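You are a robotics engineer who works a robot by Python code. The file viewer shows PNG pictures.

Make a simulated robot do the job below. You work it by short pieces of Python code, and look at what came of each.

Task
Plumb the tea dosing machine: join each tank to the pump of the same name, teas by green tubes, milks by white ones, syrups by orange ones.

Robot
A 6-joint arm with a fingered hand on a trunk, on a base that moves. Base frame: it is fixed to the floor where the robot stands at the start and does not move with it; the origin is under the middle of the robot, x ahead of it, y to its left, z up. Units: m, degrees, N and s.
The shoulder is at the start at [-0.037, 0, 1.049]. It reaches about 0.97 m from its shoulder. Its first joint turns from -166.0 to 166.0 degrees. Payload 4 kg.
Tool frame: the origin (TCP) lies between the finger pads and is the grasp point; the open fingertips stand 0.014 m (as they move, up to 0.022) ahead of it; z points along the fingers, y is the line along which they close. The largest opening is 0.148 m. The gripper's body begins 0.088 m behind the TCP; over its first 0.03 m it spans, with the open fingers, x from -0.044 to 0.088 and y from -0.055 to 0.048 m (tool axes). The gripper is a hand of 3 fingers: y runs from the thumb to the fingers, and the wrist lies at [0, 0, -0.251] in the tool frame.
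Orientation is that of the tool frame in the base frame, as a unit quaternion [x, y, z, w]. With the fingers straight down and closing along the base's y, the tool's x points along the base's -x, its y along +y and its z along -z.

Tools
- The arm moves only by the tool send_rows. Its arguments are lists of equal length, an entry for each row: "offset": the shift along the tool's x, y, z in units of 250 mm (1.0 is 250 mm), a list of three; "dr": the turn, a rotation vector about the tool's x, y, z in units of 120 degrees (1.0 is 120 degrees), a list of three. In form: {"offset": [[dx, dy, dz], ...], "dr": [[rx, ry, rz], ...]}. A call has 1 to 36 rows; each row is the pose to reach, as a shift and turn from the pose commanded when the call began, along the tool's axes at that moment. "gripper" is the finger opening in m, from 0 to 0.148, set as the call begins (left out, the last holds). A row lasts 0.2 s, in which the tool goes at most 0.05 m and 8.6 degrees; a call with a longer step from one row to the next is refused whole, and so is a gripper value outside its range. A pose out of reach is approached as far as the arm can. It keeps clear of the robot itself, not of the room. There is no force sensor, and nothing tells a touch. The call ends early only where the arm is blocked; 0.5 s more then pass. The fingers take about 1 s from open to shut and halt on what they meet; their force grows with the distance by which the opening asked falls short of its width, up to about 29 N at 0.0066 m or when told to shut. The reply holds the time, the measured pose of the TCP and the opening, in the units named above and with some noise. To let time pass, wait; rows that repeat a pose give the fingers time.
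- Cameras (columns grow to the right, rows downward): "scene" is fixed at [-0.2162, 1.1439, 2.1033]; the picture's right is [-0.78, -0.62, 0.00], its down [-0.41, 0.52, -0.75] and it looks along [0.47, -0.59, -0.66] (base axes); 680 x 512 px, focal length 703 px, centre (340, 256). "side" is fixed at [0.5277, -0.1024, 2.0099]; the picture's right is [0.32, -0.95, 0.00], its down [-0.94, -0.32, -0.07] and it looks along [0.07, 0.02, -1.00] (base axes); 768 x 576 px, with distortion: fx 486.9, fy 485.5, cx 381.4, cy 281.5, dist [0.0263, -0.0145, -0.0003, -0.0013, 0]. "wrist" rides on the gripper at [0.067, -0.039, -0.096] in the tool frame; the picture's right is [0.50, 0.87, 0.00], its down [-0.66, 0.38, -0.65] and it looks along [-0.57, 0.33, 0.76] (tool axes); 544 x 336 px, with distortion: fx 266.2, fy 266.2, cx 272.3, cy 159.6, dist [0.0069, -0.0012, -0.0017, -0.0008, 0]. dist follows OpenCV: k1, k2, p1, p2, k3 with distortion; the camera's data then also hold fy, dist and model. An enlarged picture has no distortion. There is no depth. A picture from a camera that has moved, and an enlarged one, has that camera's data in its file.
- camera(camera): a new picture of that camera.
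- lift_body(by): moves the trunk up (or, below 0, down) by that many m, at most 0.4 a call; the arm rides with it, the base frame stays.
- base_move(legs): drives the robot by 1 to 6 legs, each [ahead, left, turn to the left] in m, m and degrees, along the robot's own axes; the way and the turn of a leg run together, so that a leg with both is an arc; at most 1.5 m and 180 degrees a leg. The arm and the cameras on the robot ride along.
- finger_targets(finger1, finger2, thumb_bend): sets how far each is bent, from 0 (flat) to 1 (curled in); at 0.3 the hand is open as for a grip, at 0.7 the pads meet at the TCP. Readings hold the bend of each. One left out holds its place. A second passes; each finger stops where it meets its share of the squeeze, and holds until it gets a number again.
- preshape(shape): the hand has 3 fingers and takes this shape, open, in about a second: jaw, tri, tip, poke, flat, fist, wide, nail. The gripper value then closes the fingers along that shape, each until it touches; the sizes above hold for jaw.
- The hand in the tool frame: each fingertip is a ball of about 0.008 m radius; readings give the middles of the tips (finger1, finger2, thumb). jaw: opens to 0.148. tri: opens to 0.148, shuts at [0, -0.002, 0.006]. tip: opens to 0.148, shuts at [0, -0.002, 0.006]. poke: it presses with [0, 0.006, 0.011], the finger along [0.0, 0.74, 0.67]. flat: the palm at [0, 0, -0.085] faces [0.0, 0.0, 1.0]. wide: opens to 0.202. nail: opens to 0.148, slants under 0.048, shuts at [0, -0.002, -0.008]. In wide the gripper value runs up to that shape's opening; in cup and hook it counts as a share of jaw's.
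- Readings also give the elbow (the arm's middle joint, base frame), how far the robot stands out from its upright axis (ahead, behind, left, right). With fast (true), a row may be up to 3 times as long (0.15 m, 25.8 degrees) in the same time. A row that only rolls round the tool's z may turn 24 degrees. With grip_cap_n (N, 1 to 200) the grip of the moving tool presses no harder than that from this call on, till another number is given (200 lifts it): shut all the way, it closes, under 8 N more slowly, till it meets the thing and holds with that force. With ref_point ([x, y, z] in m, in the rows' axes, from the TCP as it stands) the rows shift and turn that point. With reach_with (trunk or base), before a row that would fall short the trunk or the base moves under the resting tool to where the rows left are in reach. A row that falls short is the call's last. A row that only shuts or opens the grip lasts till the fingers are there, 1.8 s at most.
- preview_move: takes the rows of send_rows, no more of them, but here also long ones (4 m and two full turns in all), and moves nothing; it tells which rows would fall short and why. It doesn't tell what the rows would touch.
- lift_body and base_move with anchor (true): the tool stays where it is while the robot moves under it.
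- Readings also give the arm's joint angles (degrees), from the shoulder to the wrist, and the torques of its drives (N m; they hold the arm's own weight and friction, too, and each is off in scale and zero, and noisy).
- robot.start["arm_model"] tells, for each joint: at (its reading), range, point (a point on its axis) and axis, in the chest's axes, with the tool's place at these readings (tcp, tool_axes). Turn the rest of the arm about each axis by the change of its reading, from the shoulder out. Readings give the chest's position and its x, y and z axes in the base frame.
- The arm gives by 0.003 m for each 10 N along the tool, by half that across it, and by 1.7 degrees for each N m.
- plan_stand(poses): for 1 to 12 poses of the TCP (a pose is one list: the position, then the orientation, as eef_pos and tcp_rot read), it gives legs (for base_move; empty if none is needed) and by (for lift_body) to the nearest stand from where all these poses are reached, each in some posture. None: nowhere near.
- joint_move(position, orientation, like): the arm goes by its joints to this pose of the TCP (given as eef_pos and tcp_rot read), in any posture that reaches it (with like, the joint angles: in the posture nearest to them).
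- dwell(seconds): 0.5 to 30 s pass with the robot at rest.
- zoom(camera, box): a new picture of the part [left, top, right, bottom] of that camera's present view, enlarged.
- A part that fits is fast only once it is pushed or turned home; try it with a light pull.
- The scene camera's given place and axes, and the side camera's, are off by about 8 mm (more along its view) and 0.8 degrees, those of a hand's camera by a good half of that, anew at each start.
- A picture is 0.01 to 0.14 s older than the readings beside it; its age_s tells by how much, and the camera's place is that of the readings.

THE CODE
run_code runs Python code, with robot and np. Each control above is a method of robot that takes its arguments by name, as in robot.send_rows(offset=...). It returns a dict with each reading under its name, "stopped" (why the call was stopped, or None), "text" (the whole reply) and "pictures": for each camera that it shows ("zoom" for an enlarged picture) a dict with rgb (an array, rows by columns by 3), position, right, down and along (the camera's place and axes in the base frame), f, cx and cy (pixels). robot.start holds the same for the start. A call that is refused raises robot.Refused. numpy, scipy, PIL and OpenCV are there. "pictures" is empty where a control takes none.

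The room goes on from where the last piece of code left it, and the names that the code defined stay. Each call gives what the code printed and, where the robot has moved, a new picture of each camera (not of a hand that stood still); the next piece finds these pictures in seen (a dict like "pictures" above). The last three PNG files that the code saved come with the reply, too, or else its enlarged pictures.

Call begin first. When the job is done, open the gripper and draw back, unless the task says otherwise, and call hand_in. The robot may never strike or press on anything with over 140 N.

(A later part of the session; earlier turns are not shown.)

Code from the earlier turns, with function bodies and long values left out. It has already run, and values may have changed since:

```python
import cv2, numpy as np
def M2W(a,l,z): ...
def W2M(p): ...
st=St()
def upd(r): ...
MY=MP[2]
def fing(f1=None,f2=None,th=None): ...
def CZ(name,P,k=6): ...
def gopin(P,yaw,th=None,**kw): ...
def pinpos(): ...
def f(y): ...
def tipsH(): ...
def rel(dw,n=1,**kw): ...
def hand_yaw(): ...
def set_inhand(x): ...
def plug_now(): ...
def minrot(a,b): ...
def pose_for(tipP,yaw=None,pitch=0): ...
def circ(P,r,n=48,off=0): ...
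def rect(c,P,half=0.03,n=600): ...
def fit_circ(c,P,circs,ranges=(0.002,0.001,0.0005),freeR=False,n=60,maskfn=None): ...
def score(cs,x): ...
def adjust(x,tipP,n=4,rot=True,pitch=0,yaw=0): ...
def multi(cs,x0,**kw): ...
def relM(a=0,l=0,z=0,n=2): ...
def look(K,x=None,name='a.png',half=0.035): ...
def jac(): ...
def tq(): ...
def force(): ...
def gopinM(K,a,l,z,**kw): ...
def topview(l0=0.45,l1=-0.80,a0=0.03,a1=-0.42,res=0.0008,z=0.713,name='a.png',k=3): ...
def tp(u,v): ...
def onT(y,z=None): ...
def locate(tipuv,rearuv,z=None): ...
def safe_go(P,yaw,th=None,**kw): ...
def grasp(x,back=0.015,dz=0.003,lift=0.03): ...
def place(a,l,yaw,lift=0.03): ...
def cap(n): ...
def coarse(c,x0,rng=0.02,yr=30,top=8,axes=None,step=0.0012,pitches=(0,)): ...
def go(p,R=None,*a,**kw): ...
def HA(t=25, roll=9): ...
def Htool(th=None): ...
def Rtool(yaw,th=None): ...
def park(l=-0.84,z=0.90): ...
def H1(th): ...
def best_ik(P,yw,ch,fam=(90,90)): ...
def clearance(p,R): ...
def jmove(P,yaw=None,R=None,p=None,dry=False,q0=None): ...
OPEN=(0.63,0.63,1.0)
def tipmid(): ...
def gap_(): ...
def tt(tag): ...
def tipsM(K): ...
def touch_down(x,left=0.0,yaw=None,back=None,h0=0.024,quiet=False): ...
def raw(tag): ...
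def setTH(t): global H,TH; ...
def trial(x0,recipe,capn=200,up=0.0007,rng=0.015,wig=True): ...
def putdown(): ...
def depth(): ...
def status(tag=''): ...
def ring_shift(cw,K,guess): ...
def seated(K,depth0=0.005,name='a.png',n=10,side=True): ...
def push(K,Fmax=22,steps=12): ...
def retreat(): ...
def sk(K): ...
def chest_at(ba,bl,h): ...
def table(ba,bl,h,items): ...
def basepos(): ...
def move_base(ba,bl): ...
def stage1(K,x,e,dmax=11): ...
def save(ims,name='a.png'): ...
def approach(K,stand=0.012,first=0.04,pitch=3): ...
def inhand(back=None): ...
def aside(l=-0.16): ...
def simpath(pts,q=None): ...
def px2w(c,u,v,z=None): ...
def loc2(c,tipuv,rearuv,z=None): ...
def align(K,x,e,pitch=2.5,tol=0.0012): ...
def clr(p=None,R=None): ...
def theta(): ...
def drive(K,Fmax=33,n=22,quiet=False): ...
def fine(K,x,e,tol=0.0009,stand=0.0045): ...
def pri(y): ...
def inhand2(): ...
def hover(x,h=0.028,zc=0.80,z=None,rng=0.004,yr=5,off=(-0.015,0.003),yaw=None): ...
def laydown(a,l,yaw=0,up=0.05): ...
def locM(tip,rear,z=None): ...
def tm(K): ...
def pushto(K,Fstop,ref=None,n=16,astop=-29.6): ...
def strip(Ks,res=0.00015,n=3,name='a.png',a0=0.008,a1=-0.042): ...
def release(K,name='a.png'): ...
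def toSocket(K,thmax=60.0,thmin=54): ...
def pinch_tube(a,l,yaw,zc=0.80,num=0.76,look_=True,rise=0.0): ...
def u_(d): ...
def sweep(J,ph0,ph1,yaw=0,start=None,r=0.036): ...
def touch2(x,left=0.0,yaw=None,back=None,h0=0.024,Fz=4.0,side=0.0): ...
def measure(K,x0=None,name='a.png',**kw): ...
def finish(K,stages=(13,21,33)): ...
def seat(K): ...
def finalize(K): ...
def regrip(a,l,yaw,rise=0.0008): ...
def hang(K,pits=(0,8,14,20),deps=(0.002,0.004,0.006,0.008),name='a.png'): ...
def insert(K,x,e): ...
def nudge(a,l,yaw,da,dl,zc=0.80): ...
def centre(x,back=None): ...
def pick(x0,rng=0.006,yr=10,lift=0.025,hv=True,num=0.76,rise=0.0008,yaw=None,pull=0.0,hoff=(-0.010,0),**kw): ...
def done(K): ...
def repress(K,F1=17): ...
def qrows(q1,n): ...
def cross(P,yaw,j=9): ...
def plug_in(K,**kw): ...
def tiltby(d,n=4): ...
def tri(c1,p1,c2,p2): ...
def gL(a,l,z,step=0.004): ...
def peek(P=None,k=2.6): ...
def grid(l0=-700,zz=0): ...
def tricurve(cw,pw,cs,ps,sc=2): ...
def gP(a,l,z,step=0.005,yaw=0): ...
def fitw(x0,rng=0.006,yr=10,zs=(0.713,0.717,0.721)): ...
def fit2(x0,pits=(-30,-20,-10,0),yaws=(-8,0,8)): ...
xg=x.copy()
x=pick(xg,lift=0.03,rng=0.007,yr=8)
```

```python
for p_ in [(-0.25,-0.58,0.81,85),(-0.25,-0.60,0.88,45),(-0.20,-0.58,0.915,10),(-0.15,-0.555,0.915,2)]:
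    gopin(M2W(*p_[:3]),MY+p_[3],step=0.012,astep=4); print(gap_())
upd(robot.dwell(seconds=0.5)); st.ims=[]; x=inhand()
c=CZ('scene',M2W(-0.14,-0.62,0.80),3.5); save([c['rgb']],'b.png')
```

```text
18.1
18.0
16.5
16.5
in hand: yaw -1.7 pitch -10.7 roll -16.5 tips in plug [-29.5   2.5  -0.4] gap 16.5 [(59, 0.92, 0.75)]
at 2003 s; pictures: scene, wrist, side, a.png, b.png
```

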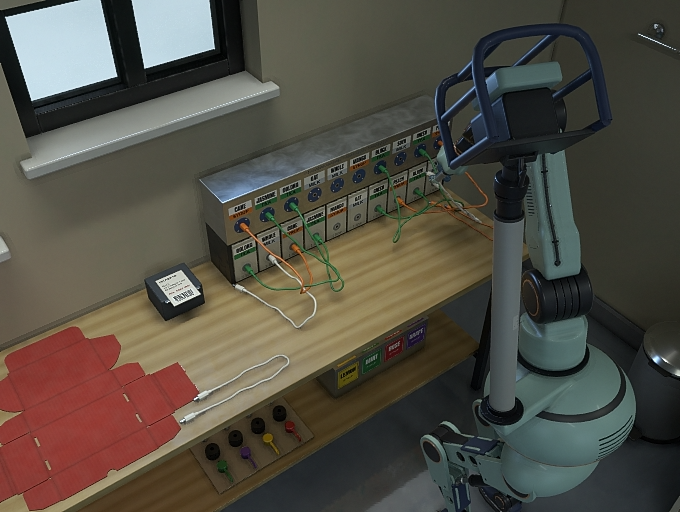

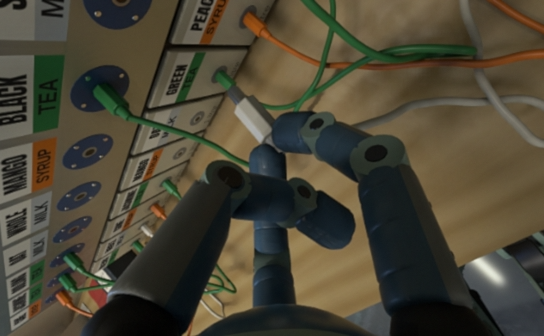

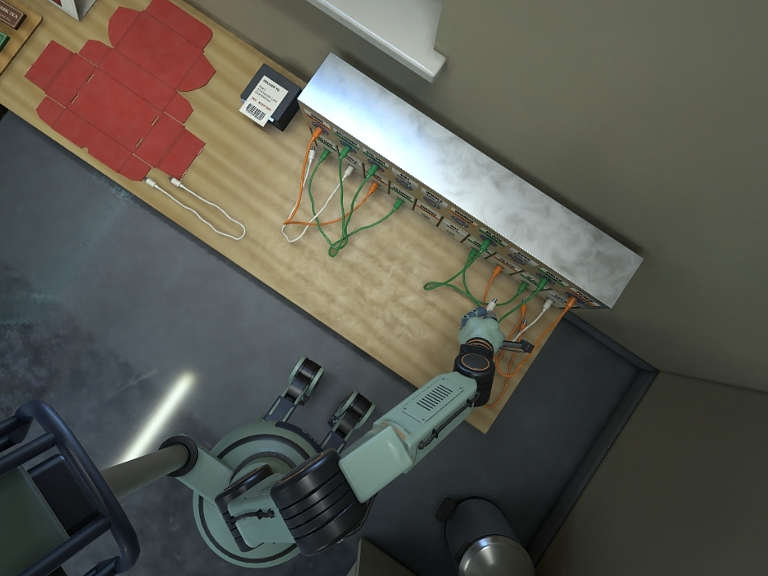

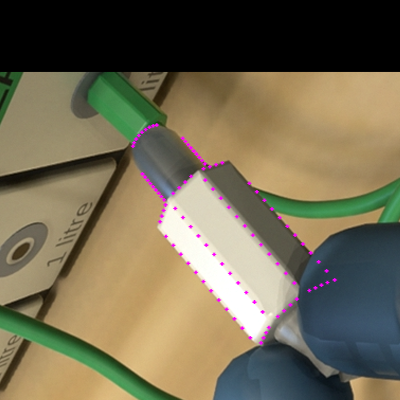

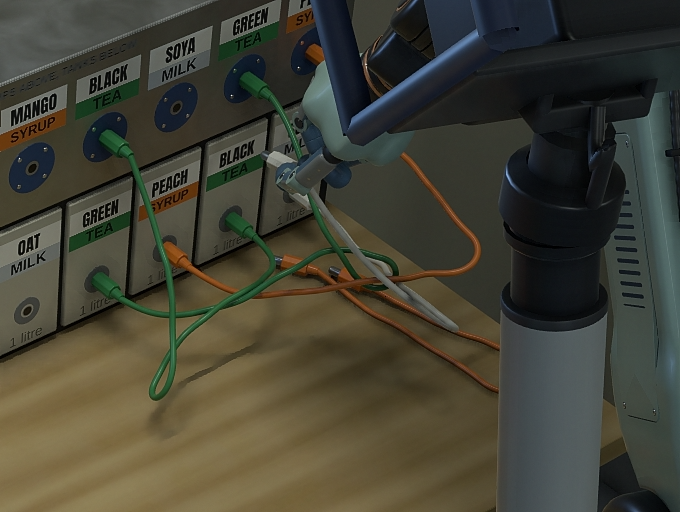

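```python
gopin(M2W(-0.09,-0.546,0.912),MY+1,step=0.01); upd(robot.dwell(seconds=0.5)); st.ims=[]; x=inhand()
c=CZ('scene',M2W(-0.14,-0.62,0.80),3.5); save([c['rgb']],'b.png')
```

```text
in hand: yaw -1.1 pitch -11.2 roll -15.0 tips in plug [-29.9   2.   -3. ] gap 17.0 [(61, 1.0, 0.77)]
at 2005 s; pictures: scene, wrist, side, a.png, b.png
```

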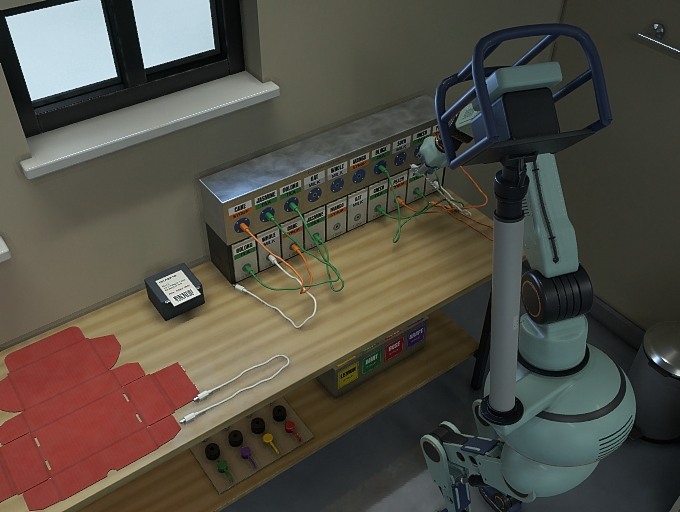

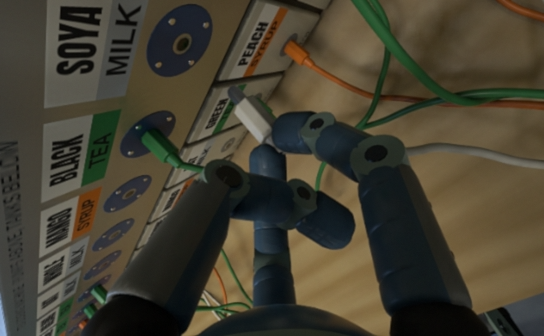

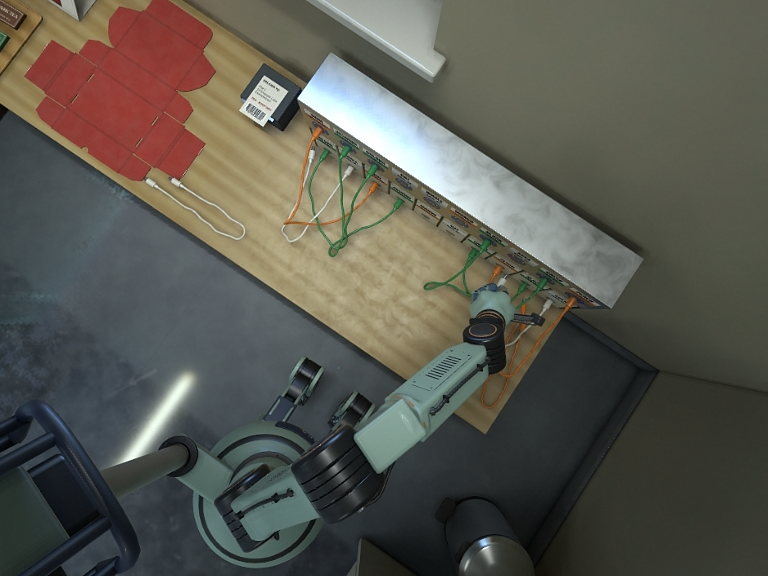

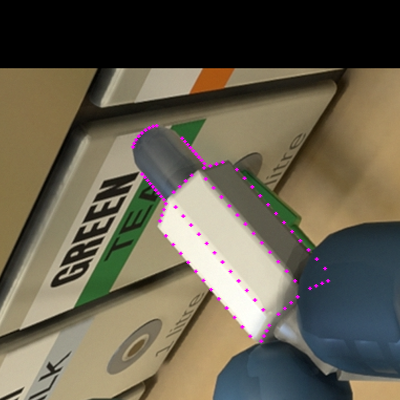

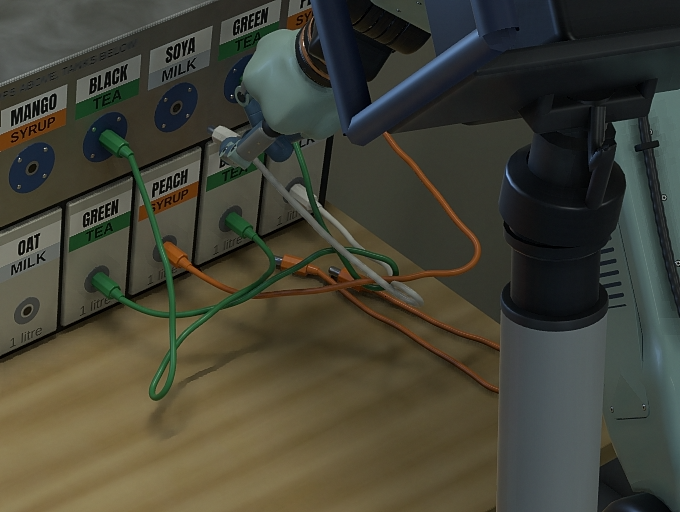

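```python
K=('P',7); plug_in(K,thmin=50)
```

```text
at socket [ 4.8 -7.6  5.4  6.   9.3  6.3] gap 17.0 [0.71, 0.71, 1.0]
[ 20.   27.1  94.8  60.4  18.7 107.2]
tip-socket mm [-10.6    1.47  -4.62] yaw -1.4 pitch -2.3 roll -22.8 [(60, 0.97, 0.69), (43, 0.58, 0.52)] hole True 0.98 wsh [ 0.4 -0.3  0.1] wrist only [-12.6  -0.2  -1.9] [-0.2 -4.2] 0.73
tip-socket mm [-10.61   1.48  -4.63] yaw -1.4 pitch -2.4 roll -22.8 [(60, 0.95, 0.68), (43, 0.56, 0.52)] hole True 0.97 wsh [ 0.4 -0.3  0.1] wrist only [-12.6  -0.2  -1.8] [-0.  -4.3] 0.73
tip-socket mm [-6.09 -0.3   0.7 ] yaw -1.4 pitch -2.6 roll -22.5 [(55, 0.89, 0.63), (43, 0.67, 0.62)] hole True 0.95 wsh [-1.1 -0.1 -0.9] wrist only [-7.7 -1.8  3.1] [-0.3 -4.2] 0.73
[ 20.   27.3  93.5  57.4  19.3 110.2] 50.2 1.0 True
[ 19.  32.  85.  47.  21. 122.   0.]
tips in plug [-31.7  -0.6   0.1]
a-44.2 l1.7 z1.8 g17.0 F[ 0.6  0.1 -0.1] | a-42.4 l0.7 z2.4 g17.0 F[0.7 0.1 0.1] there
hang gap 11.6 [ -1.3  -1.2 -20.7] [(32, 1.0)] cone [-41.6   0.9   1.1] tips [-42.7   1.2   2.6] ring 0.48
hang gap 10.8 [ -1.3  -1.1 -21.5] [(32, 1.0)] cone [-40.8   0.9   1.1] tips [-42.    1.    2.8] ring 0.68
NOT IN
10.786593533965018 False
hang gap 9.9 [  0.2  -3.7 -21.6] [(30, 0.97)] cone [-39.8  -0.3   2.9] tips [-41.    0.8   5.1] ring 0.62
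a-38.5 l-0.4 z1.4 g17.2 F[ 3.  -0.2  1.2] | a-36.7 l1.8 z1.6 g15.6 F[ 3.9 -0.1  0.6] | a-34.7 l1.9 z2.5 g17.5 F[6.7 0.2 0.6] | a-36.0 l1.4 z2.5 g16.6 F[9.4 0.1 0.2] force
hang gap 6.2 [ -2.    1.5 -22.3] [(33, 0.97)] cone [-36.1   1.4  -0.6] tips [-36.5   1.2   2.2] ring 0.7
a-33.1 l0.3 z1.2 g18.8 F[10.6 -0.7  1. ] | a-32.0 l-0.8 z4.3 g18.8 F[10.7 -0.4 -0. ] | a-30.1 l0.3 z2.0 g18.8 F[11.5  0.  -0.6] | a-29.2 l0.0 z1.2 g17.4 F[15.1  0.4 -0.6] there
hang gap 0.1 [ -1.2   2.6 -25. ] [(33, 0.94)] cone [-30.1   0.9  -1. ] tips [-29.2   0.    1.2] ring 0.43
0.11491322732575399 True
seat tips [-29.2  -8.2   2.2 -29.3   8.6   2.2] gap 16.8 F [19.8 -0.2 -0.4]
hang gap -0.1 [ -0.1   0.7 -23.2] [(31, 0.94)] cone [-29.9   0.   -0.2] tips [-30.2  -0.1   1.6] ring 0.82
at 2022 s; pictures: scene, wrist, side, a.png
```

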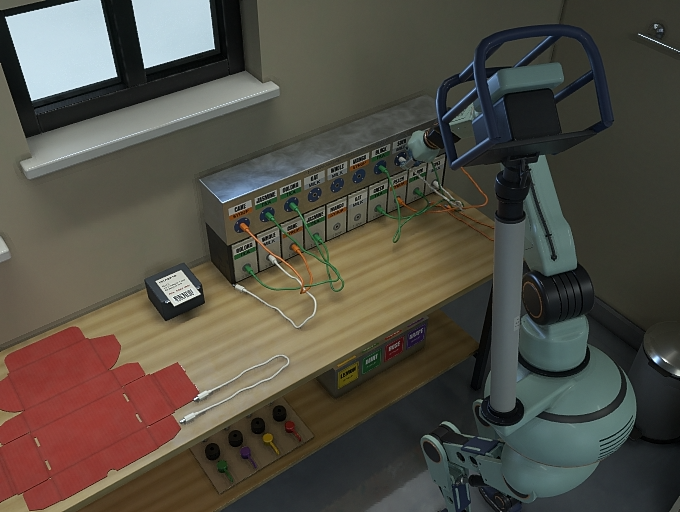

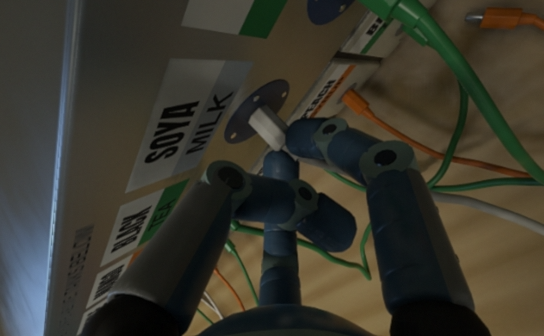

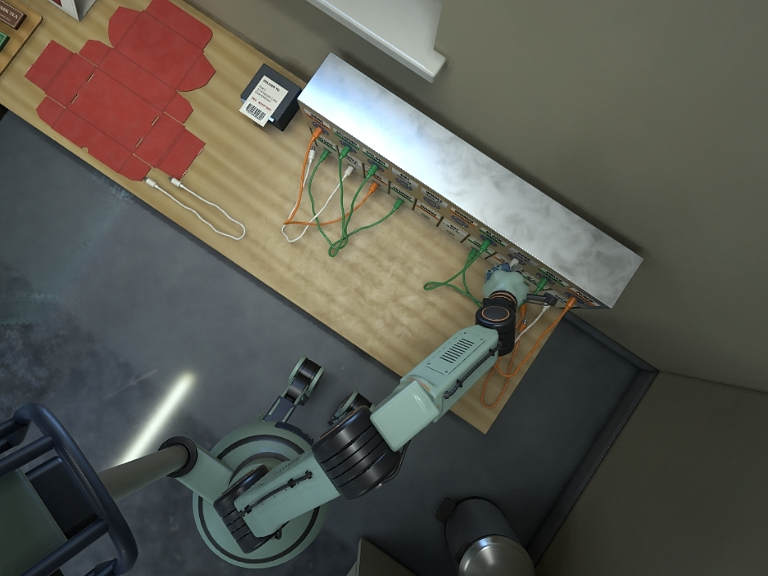

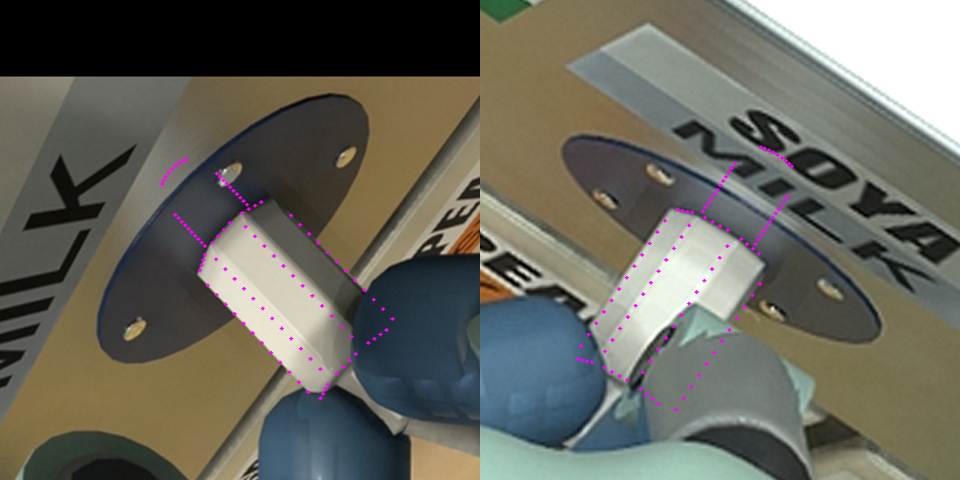

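```python
done(K); gopin(M2W(-0.16,-0.56,0.98),MY); gopin(M2W(-0.33,-0.76,0.95),MY+15)
topview(-0.36,-0.82,0.06,-0.40,0.0005,name='a.png'); strip([('P',6),('P',7),('P',8),('P',9),('T',6),('T',7),('T',8),('T',9)],name='b.png');
c=CZ('scene',M2W(-0.14,-0.62,0.80),3.5); save([c['rgb']],'c.png')
```

```text
pull tips [-32.3  -9.7   2.5 -31.4   6.4   3. ] gap 16.2 F [-4.3 -0.5  3.5]
('P', 7) gap mm 0.3 yaw -0.1 pitch -0.2 roll -12.0 [(33, 0.73), (35, 1.0)] ring 0.68 [-0.5  0.7  0.2]
at 2034 s; pictures: scene, wrist, side, a.png, b.png, c.png
```

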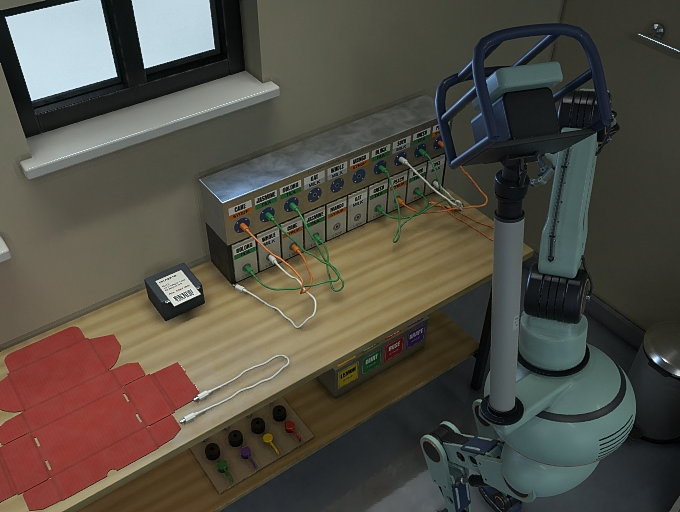

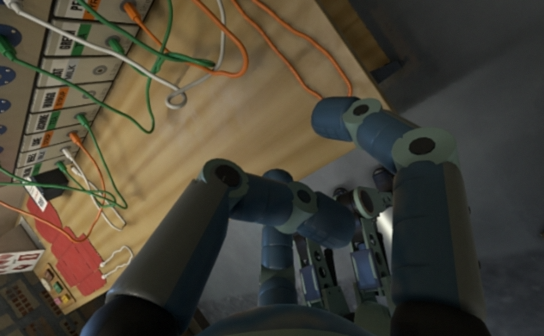

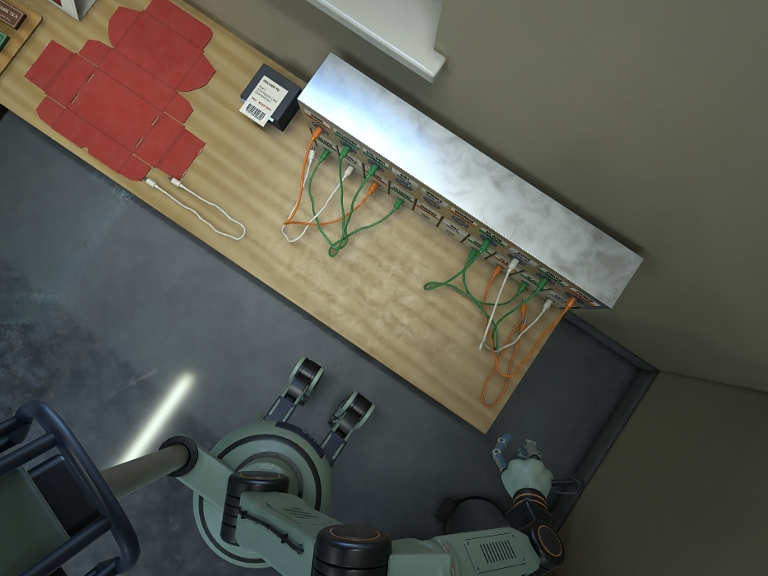

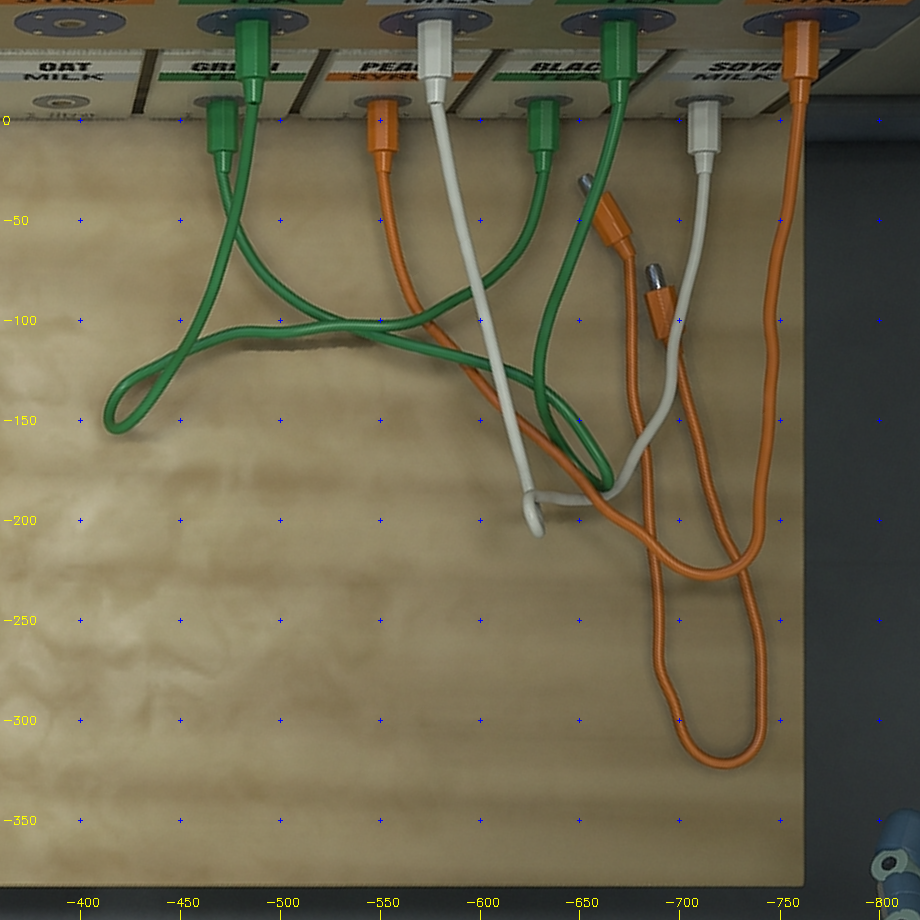

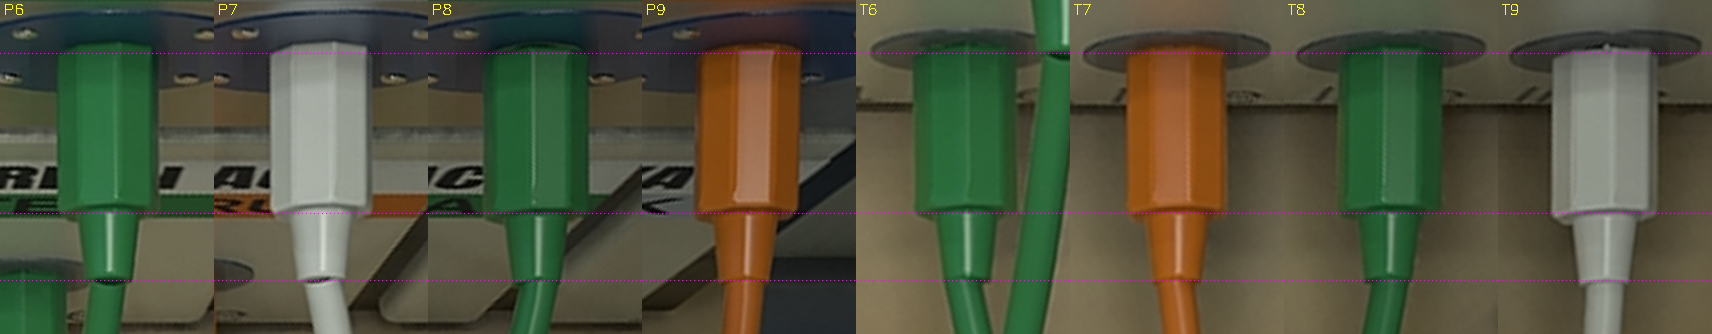

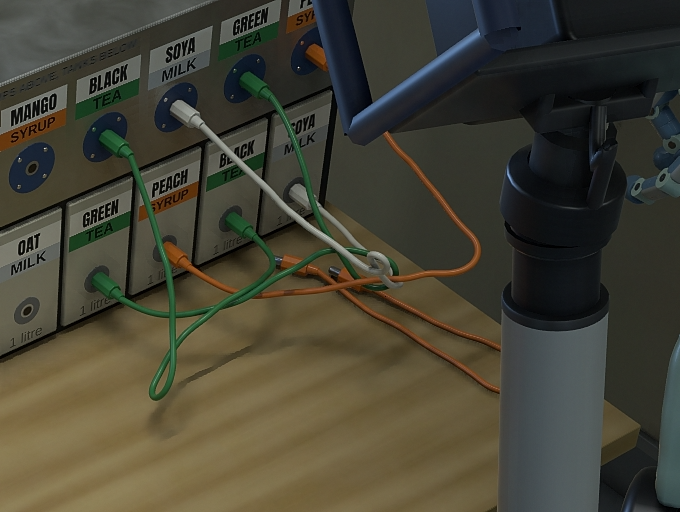

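```python
print(basepos())
pts=[(-0.285,-0.716,0.80,20),(-0.285,-0.716,0.7165,20),(-0.325,-0.715,0.7165,20),(-0.335,-0.66,0.7165,22),(-0.335,-0.55,0.7165,28),(-0.335,-0.45,0.7165,35),(-0.335,-0.33,0.7165,45)]
simpath(pts)
```

```text
(array([-0.6908, -0.3703]), np.float64(-0.2639732630235496))
(-0.285, -0.716, 0.8, 20) [ 51.  35. 104.  66.  44.  56.] 0.0 min|J6| 44 clear 0.255
(-0.285, -0.716, 0.7165, 20) [ 50.  45. 102.  76.  40.  44.] 0.0 min|J6| 40 clear 0.255
(-0.325, -0.715, 0.7165, 20) [ 53.  44. 108.  78.  41.  38.] 0.0 min|J6| 40 clear 0.295
(-0.335, -0.66, 0.7165, 22) [ 50.  40. 117.  86.  39.  29.] 0.0 min|J6| 39 clear 0.303
(-0.335, -0.55, 0.7165, 28) [ 40.  35. 130. 101.  38.  15.] 0.0 min|J6| 38 clear 0.295
(-0.335, -0.45, 0.7165, 35) [ 28.  33. 137. 114.  37.   5.] 0.0 min|J6| 37 clear 0.286
(-0.335, -0.33, 0.7165, 45) [ 10.  31. 141. 127.  36.  -2.] 0.0 min|J6| 36 clear 0.275
at 2034 s; pictures: none, as the robot has not moved
```

```python
gopin(M2W(-0.287,-0.716,0.82),MY+15); fing(0.70,0.70,1.0); print(tipsH()[:2],gap_())
gopin(M2W(-0.287,-0.7165,0.735),MY+15,step=0.015); st.t0=tq(); gopin(M2W(-0.287,-0.7165,0.7135),MY+15,step=0.005); print(force(),W2M(pinpos())); tt('down')
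for p_ in [(-0.325,-0.716,0.7135,18),(-0.337,-0.66,0.7135,22),(-0.337,-0.55,0.7135,28)]:
    gopin(M2W(*p_[:3]),MY+p_[3],step=0.01); print(W2M(pinpos()),tipsH()[:2,2])
topview(-0.36,-0.82,0.06,-0.40,0.0006,name='a.png');
```

```text
[[ 2.9 -8.5  2.1]
 [ 3.9  8.   2.2]] 16.5
[-1.7  0.6  2.4] [-0.2867 -0.7159  0.7138]
down [ 3.6 -8.3  2.4  3.8  7.   2.1] gap 15.3 [0.69, 0.7, 1.0]
[-0.3265 -0.7154  0.7133] [2.4 2.4]
[-0.3377 -0.6618  0.7153] [2.4 2.4]
[-0.3366 -0.5501  0.7139] [2.4 2.4]
at 2046 s; pictures: scene, wrist, side, a.png
```

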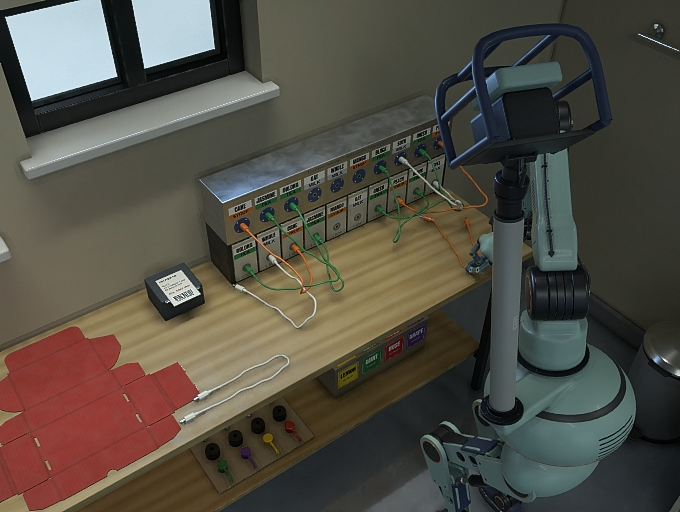

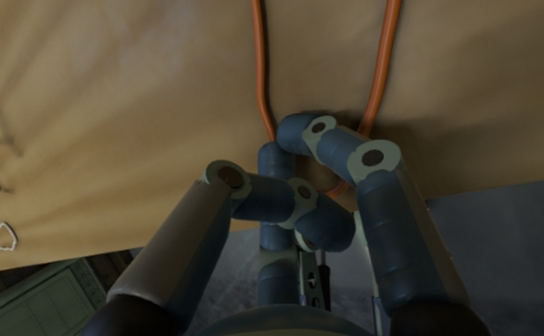

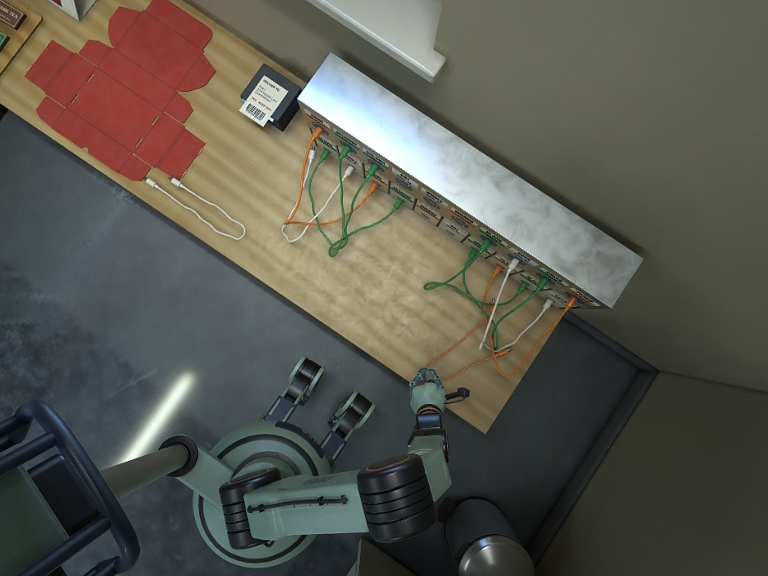

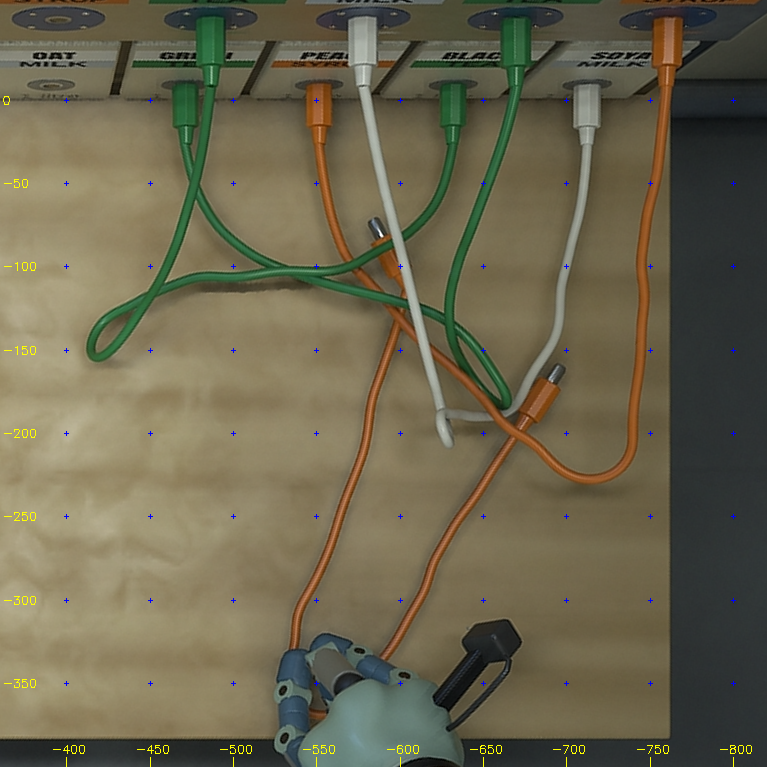

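```python
for p_ in [(-0.337,-0.45,0.7135,35),(-0.335,-0.37,0.7135,42)]:
    gopin(M2W(*p_[:3]),MY+p_[3],step=0.01); print(W2M(pinpos()),tipsH()[:2,2])
topview(-0.20,-0.80,0.06,-0.40,0.0006,name='a.png');
```

```text
[-0.3383 -0.4477  0.7127] [2.4 4. ]
[-0.3341 -0.3708  0.7141] [2.4 3.3]
at 2051 s; pictures: scene, wrist, side, a.png
```

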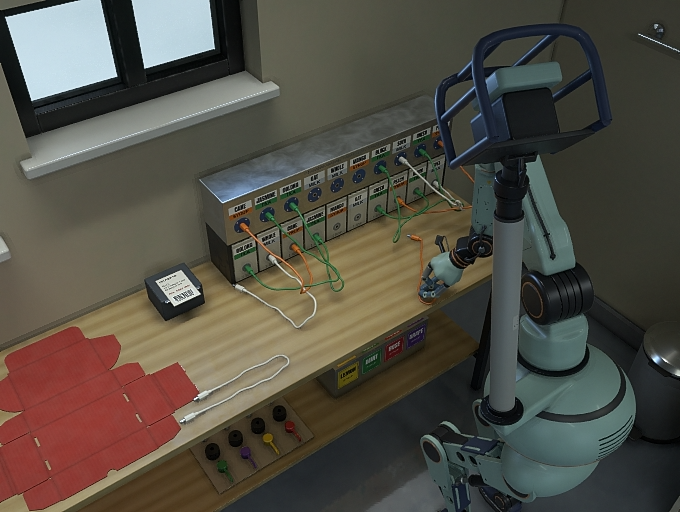

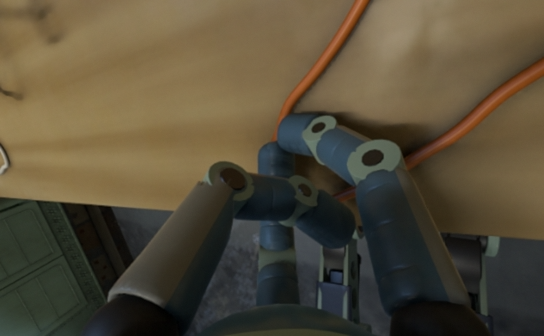

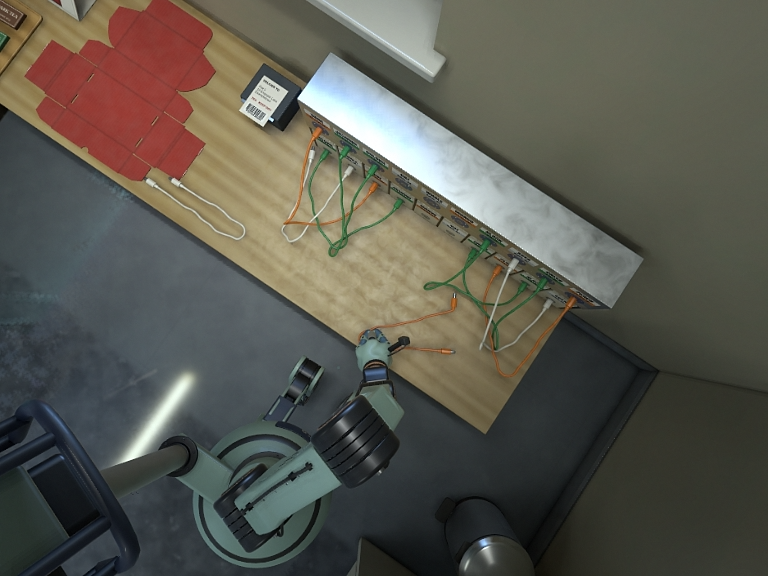

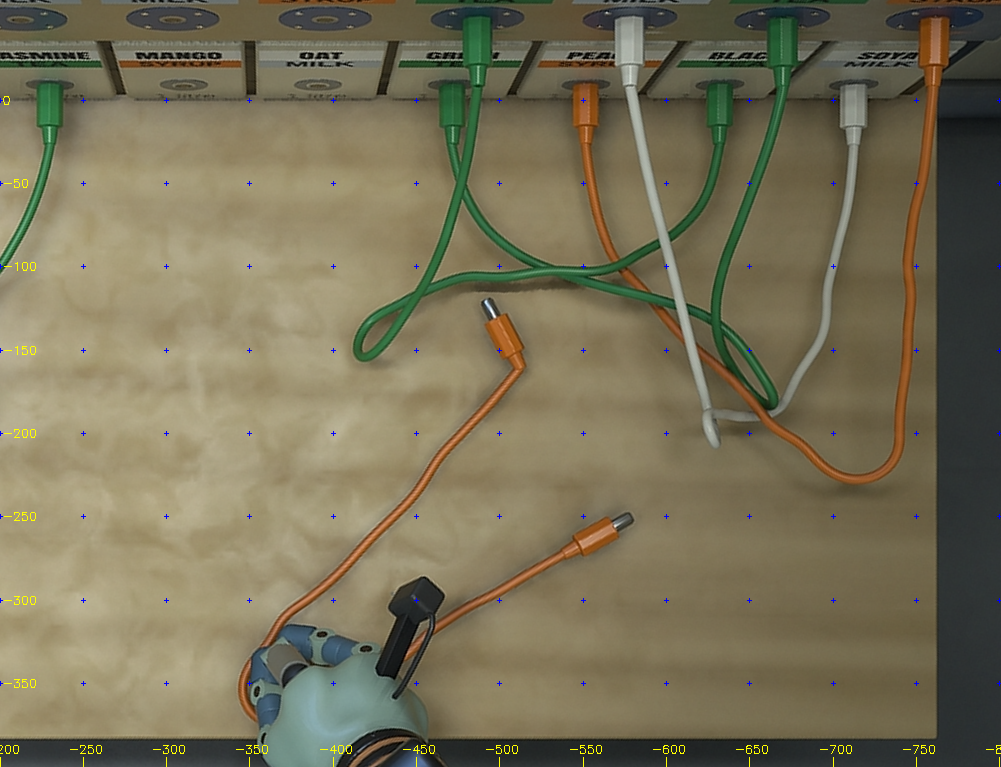

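```python
gopin(M2W(-0.312,-0.362,0.7135),MY+42,step=0.008); relM(-3,-4,0); rel([0,0,0.06],4)
gopin(M2W(-0.28,-0.38,0.93),MY+35)
jmove(M2W(-0.27,-0.22,0.95),MY-20); print(st.q)
move_base(-0.688,-0.60)
gopin(M2W(-0.27,-0.22,0.95),MY-20)
topview(-0.25,-0.70,0.0,-0.40,0.0005,name='a.png');
```

```text
jmove [-33.   3. 123. 122. -38.  97.] clear 0.196 zmin 0.931
[-33.3   2.6 123.4 121.9 -37.6  97.3]
base (array([-0.6857, -0.6012]), np.float64(-0.16397326302354998)) hand [-0.2654 -0.4523  0.9495]
at 2063 s; pictures: scene, wrist, side, a.png
```

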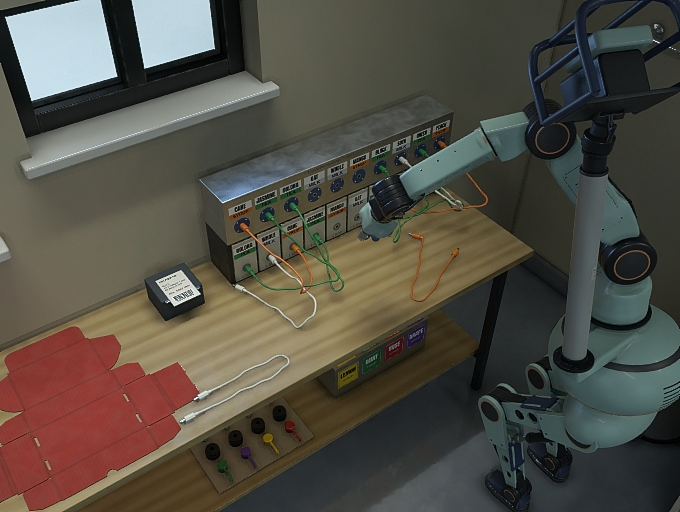

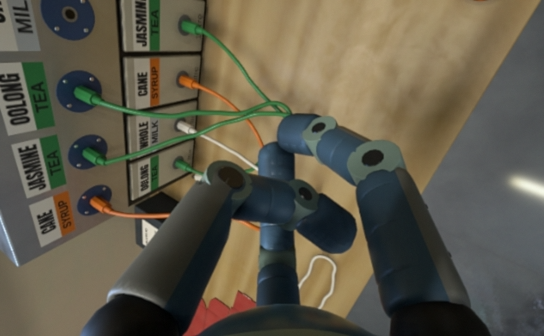

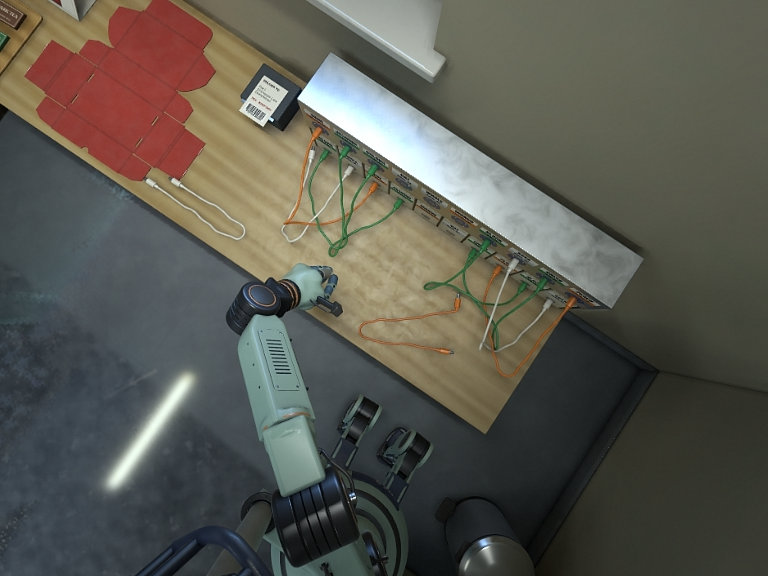

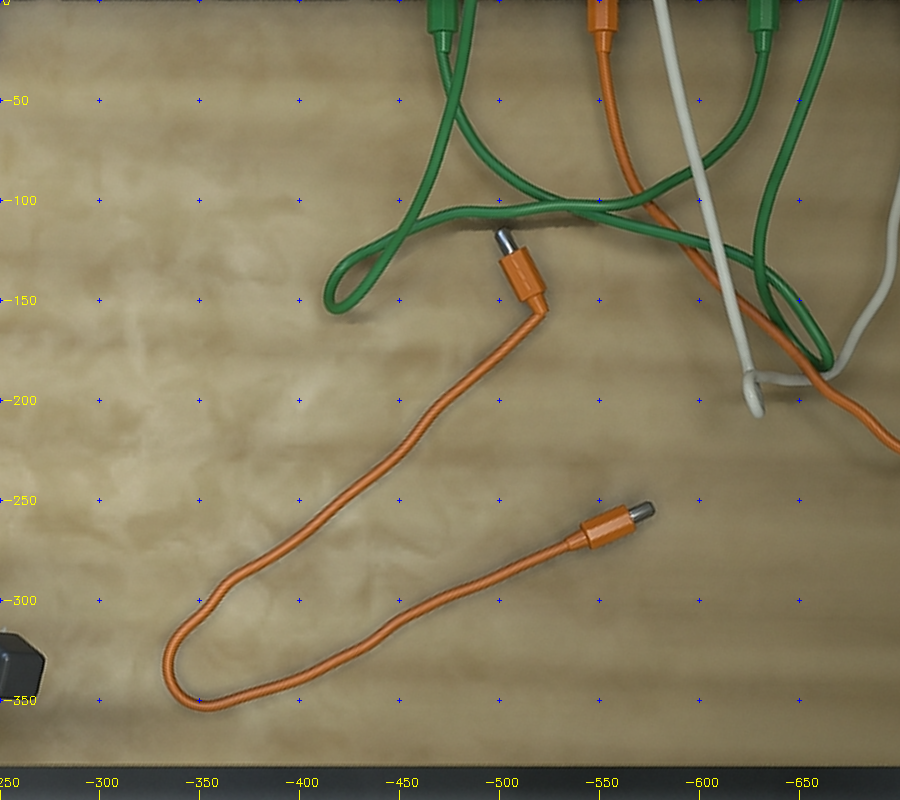

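```python
simpath([(-0.20,-0.45,0.85,-15),(-0.145,-0.485,0.78,-15),(-0.145,-0.485,0.7165,-15),(-0.125,-0.52,0.7165,-15)])
gopin(M2W(-0.20,-0.46,0.85),MY-15)
sweep(np.array([-0.156,-0.522]),28,-35,yaw=-15,r=0.030)
gopin(M2W(-0.27,-0.42,0.86),MY-20)
topview(-0.35,-0.65,-0.05,-0.30,0.0003,name='a.png');
```

```text
(-0.2, -0.45, 0.85, -15) [-26.  19. 118. 103. -26. 109.] 0.0 min|J6| 26 clear 0.189
(-0.145, -0.485, 0.78, -15) [-19.  31. 110.  89. -20. 118.] 0.0 min|J6| 20 clear 0.134
(-0.145, -0.485, 0.7165, -15) [-18.  39. 108.  71. -21. 137.] 0.0 min|J6| 20 clear 0.134
(-0.125, -0.52, 0.7165, -15) [-14.  40. 106.  69. -19. 135.] 0.0 min|J6| 19 clear 0.114
tips [ 3.3  -0.9   2.45] 14.8
at 2079 s; pictures: scene, wrist, side, a.png
```

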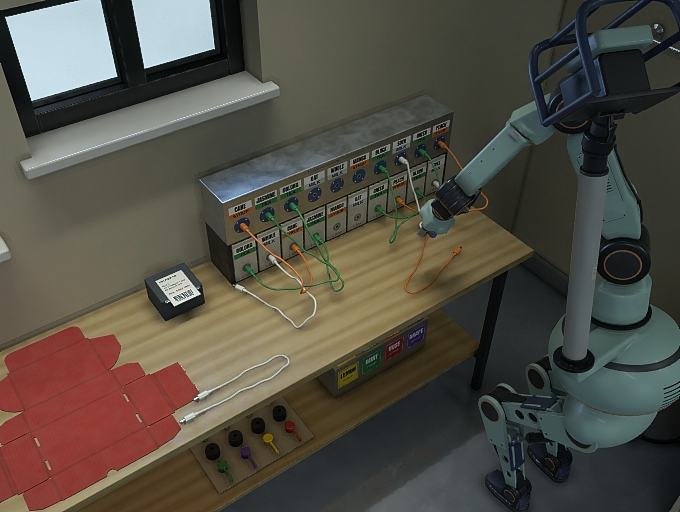

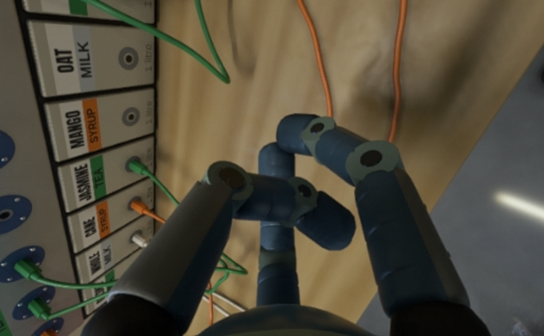

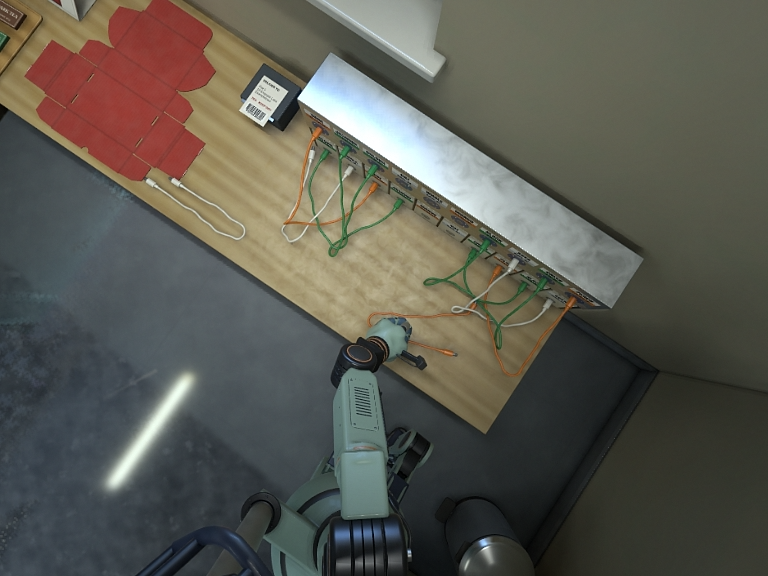

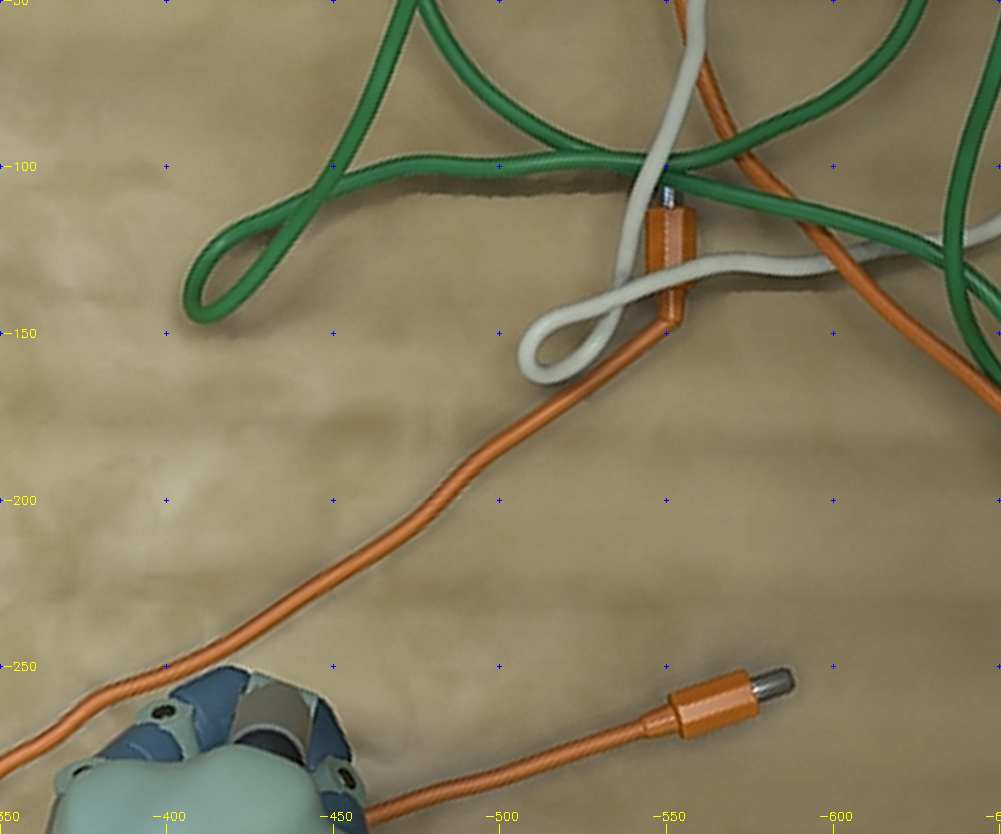

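```python
strip([('P',6),('P',7),('P',8),('P',9),('T',6),('T',7),('T',8),('T',9)],name='b.png')
simpath([(-0.203,-0.4775,0.80,-50),(-0.203,-0.4775,0.713,-50),(-0.25,-0.39,0.715,-50)])
pinch_tube(-0.203,-0.4775,-50)
if st.ok:
    rel([0,0,-0.018],3); gopin(M2W(-0.255,-0.385,0.7155),MY-50,step=0.008); tt('dragged')
    fing(0.67,0.67,1.0); fing(*OPEN); rel([0,0,0.05],4); gopin(M2W(-0.29,-0.28,0.86),MY-30)
    topview(-0.22,-0.65,-0.05,-0.40,0.0004,name='a.png');
```

```text
(-0.203, -0.4775, 0.8, -50) [-28.  31. 107. 119. -43. 127.] 0.0 min|J6| 35 clear 0.183
(-0.203, -0.4775, 0.713, -50) [-27.  42. 105. 109. -39. 140.] 0.0 min|J6| 39 clear 0.183
(-0.25, -0.39, 0.715, -50) [-38.  43. 103. 116. -45. 143.] 0.0 min|J6| 40 clear 0.23
  down 4 [ 0.9 -0.7  0.1] [  1.9 -13.8   1.3   0.   14.8   1.4] [ 0.2 -0.2 -5. ] from [  0.8 -14.2   0.3   0.5  14.    0.1]
shut [ 4.6 -6.   8.9  4.8  5.7  9.3] gap 11.7 [0.73, 0.72, 1.0]
lifted [ 4.6 -6.   8.9  4.8  5.7  9.3] gap 11.7 [0.73, 0.72, 1.0]
dragged [ 4.6 -6.   8.9  4.8  5.7  9.3] gap 11.7 [0.73, 0.72, 1.0]
at 2102 s; pictures: scene, wrist, side, b.png, a.png
```

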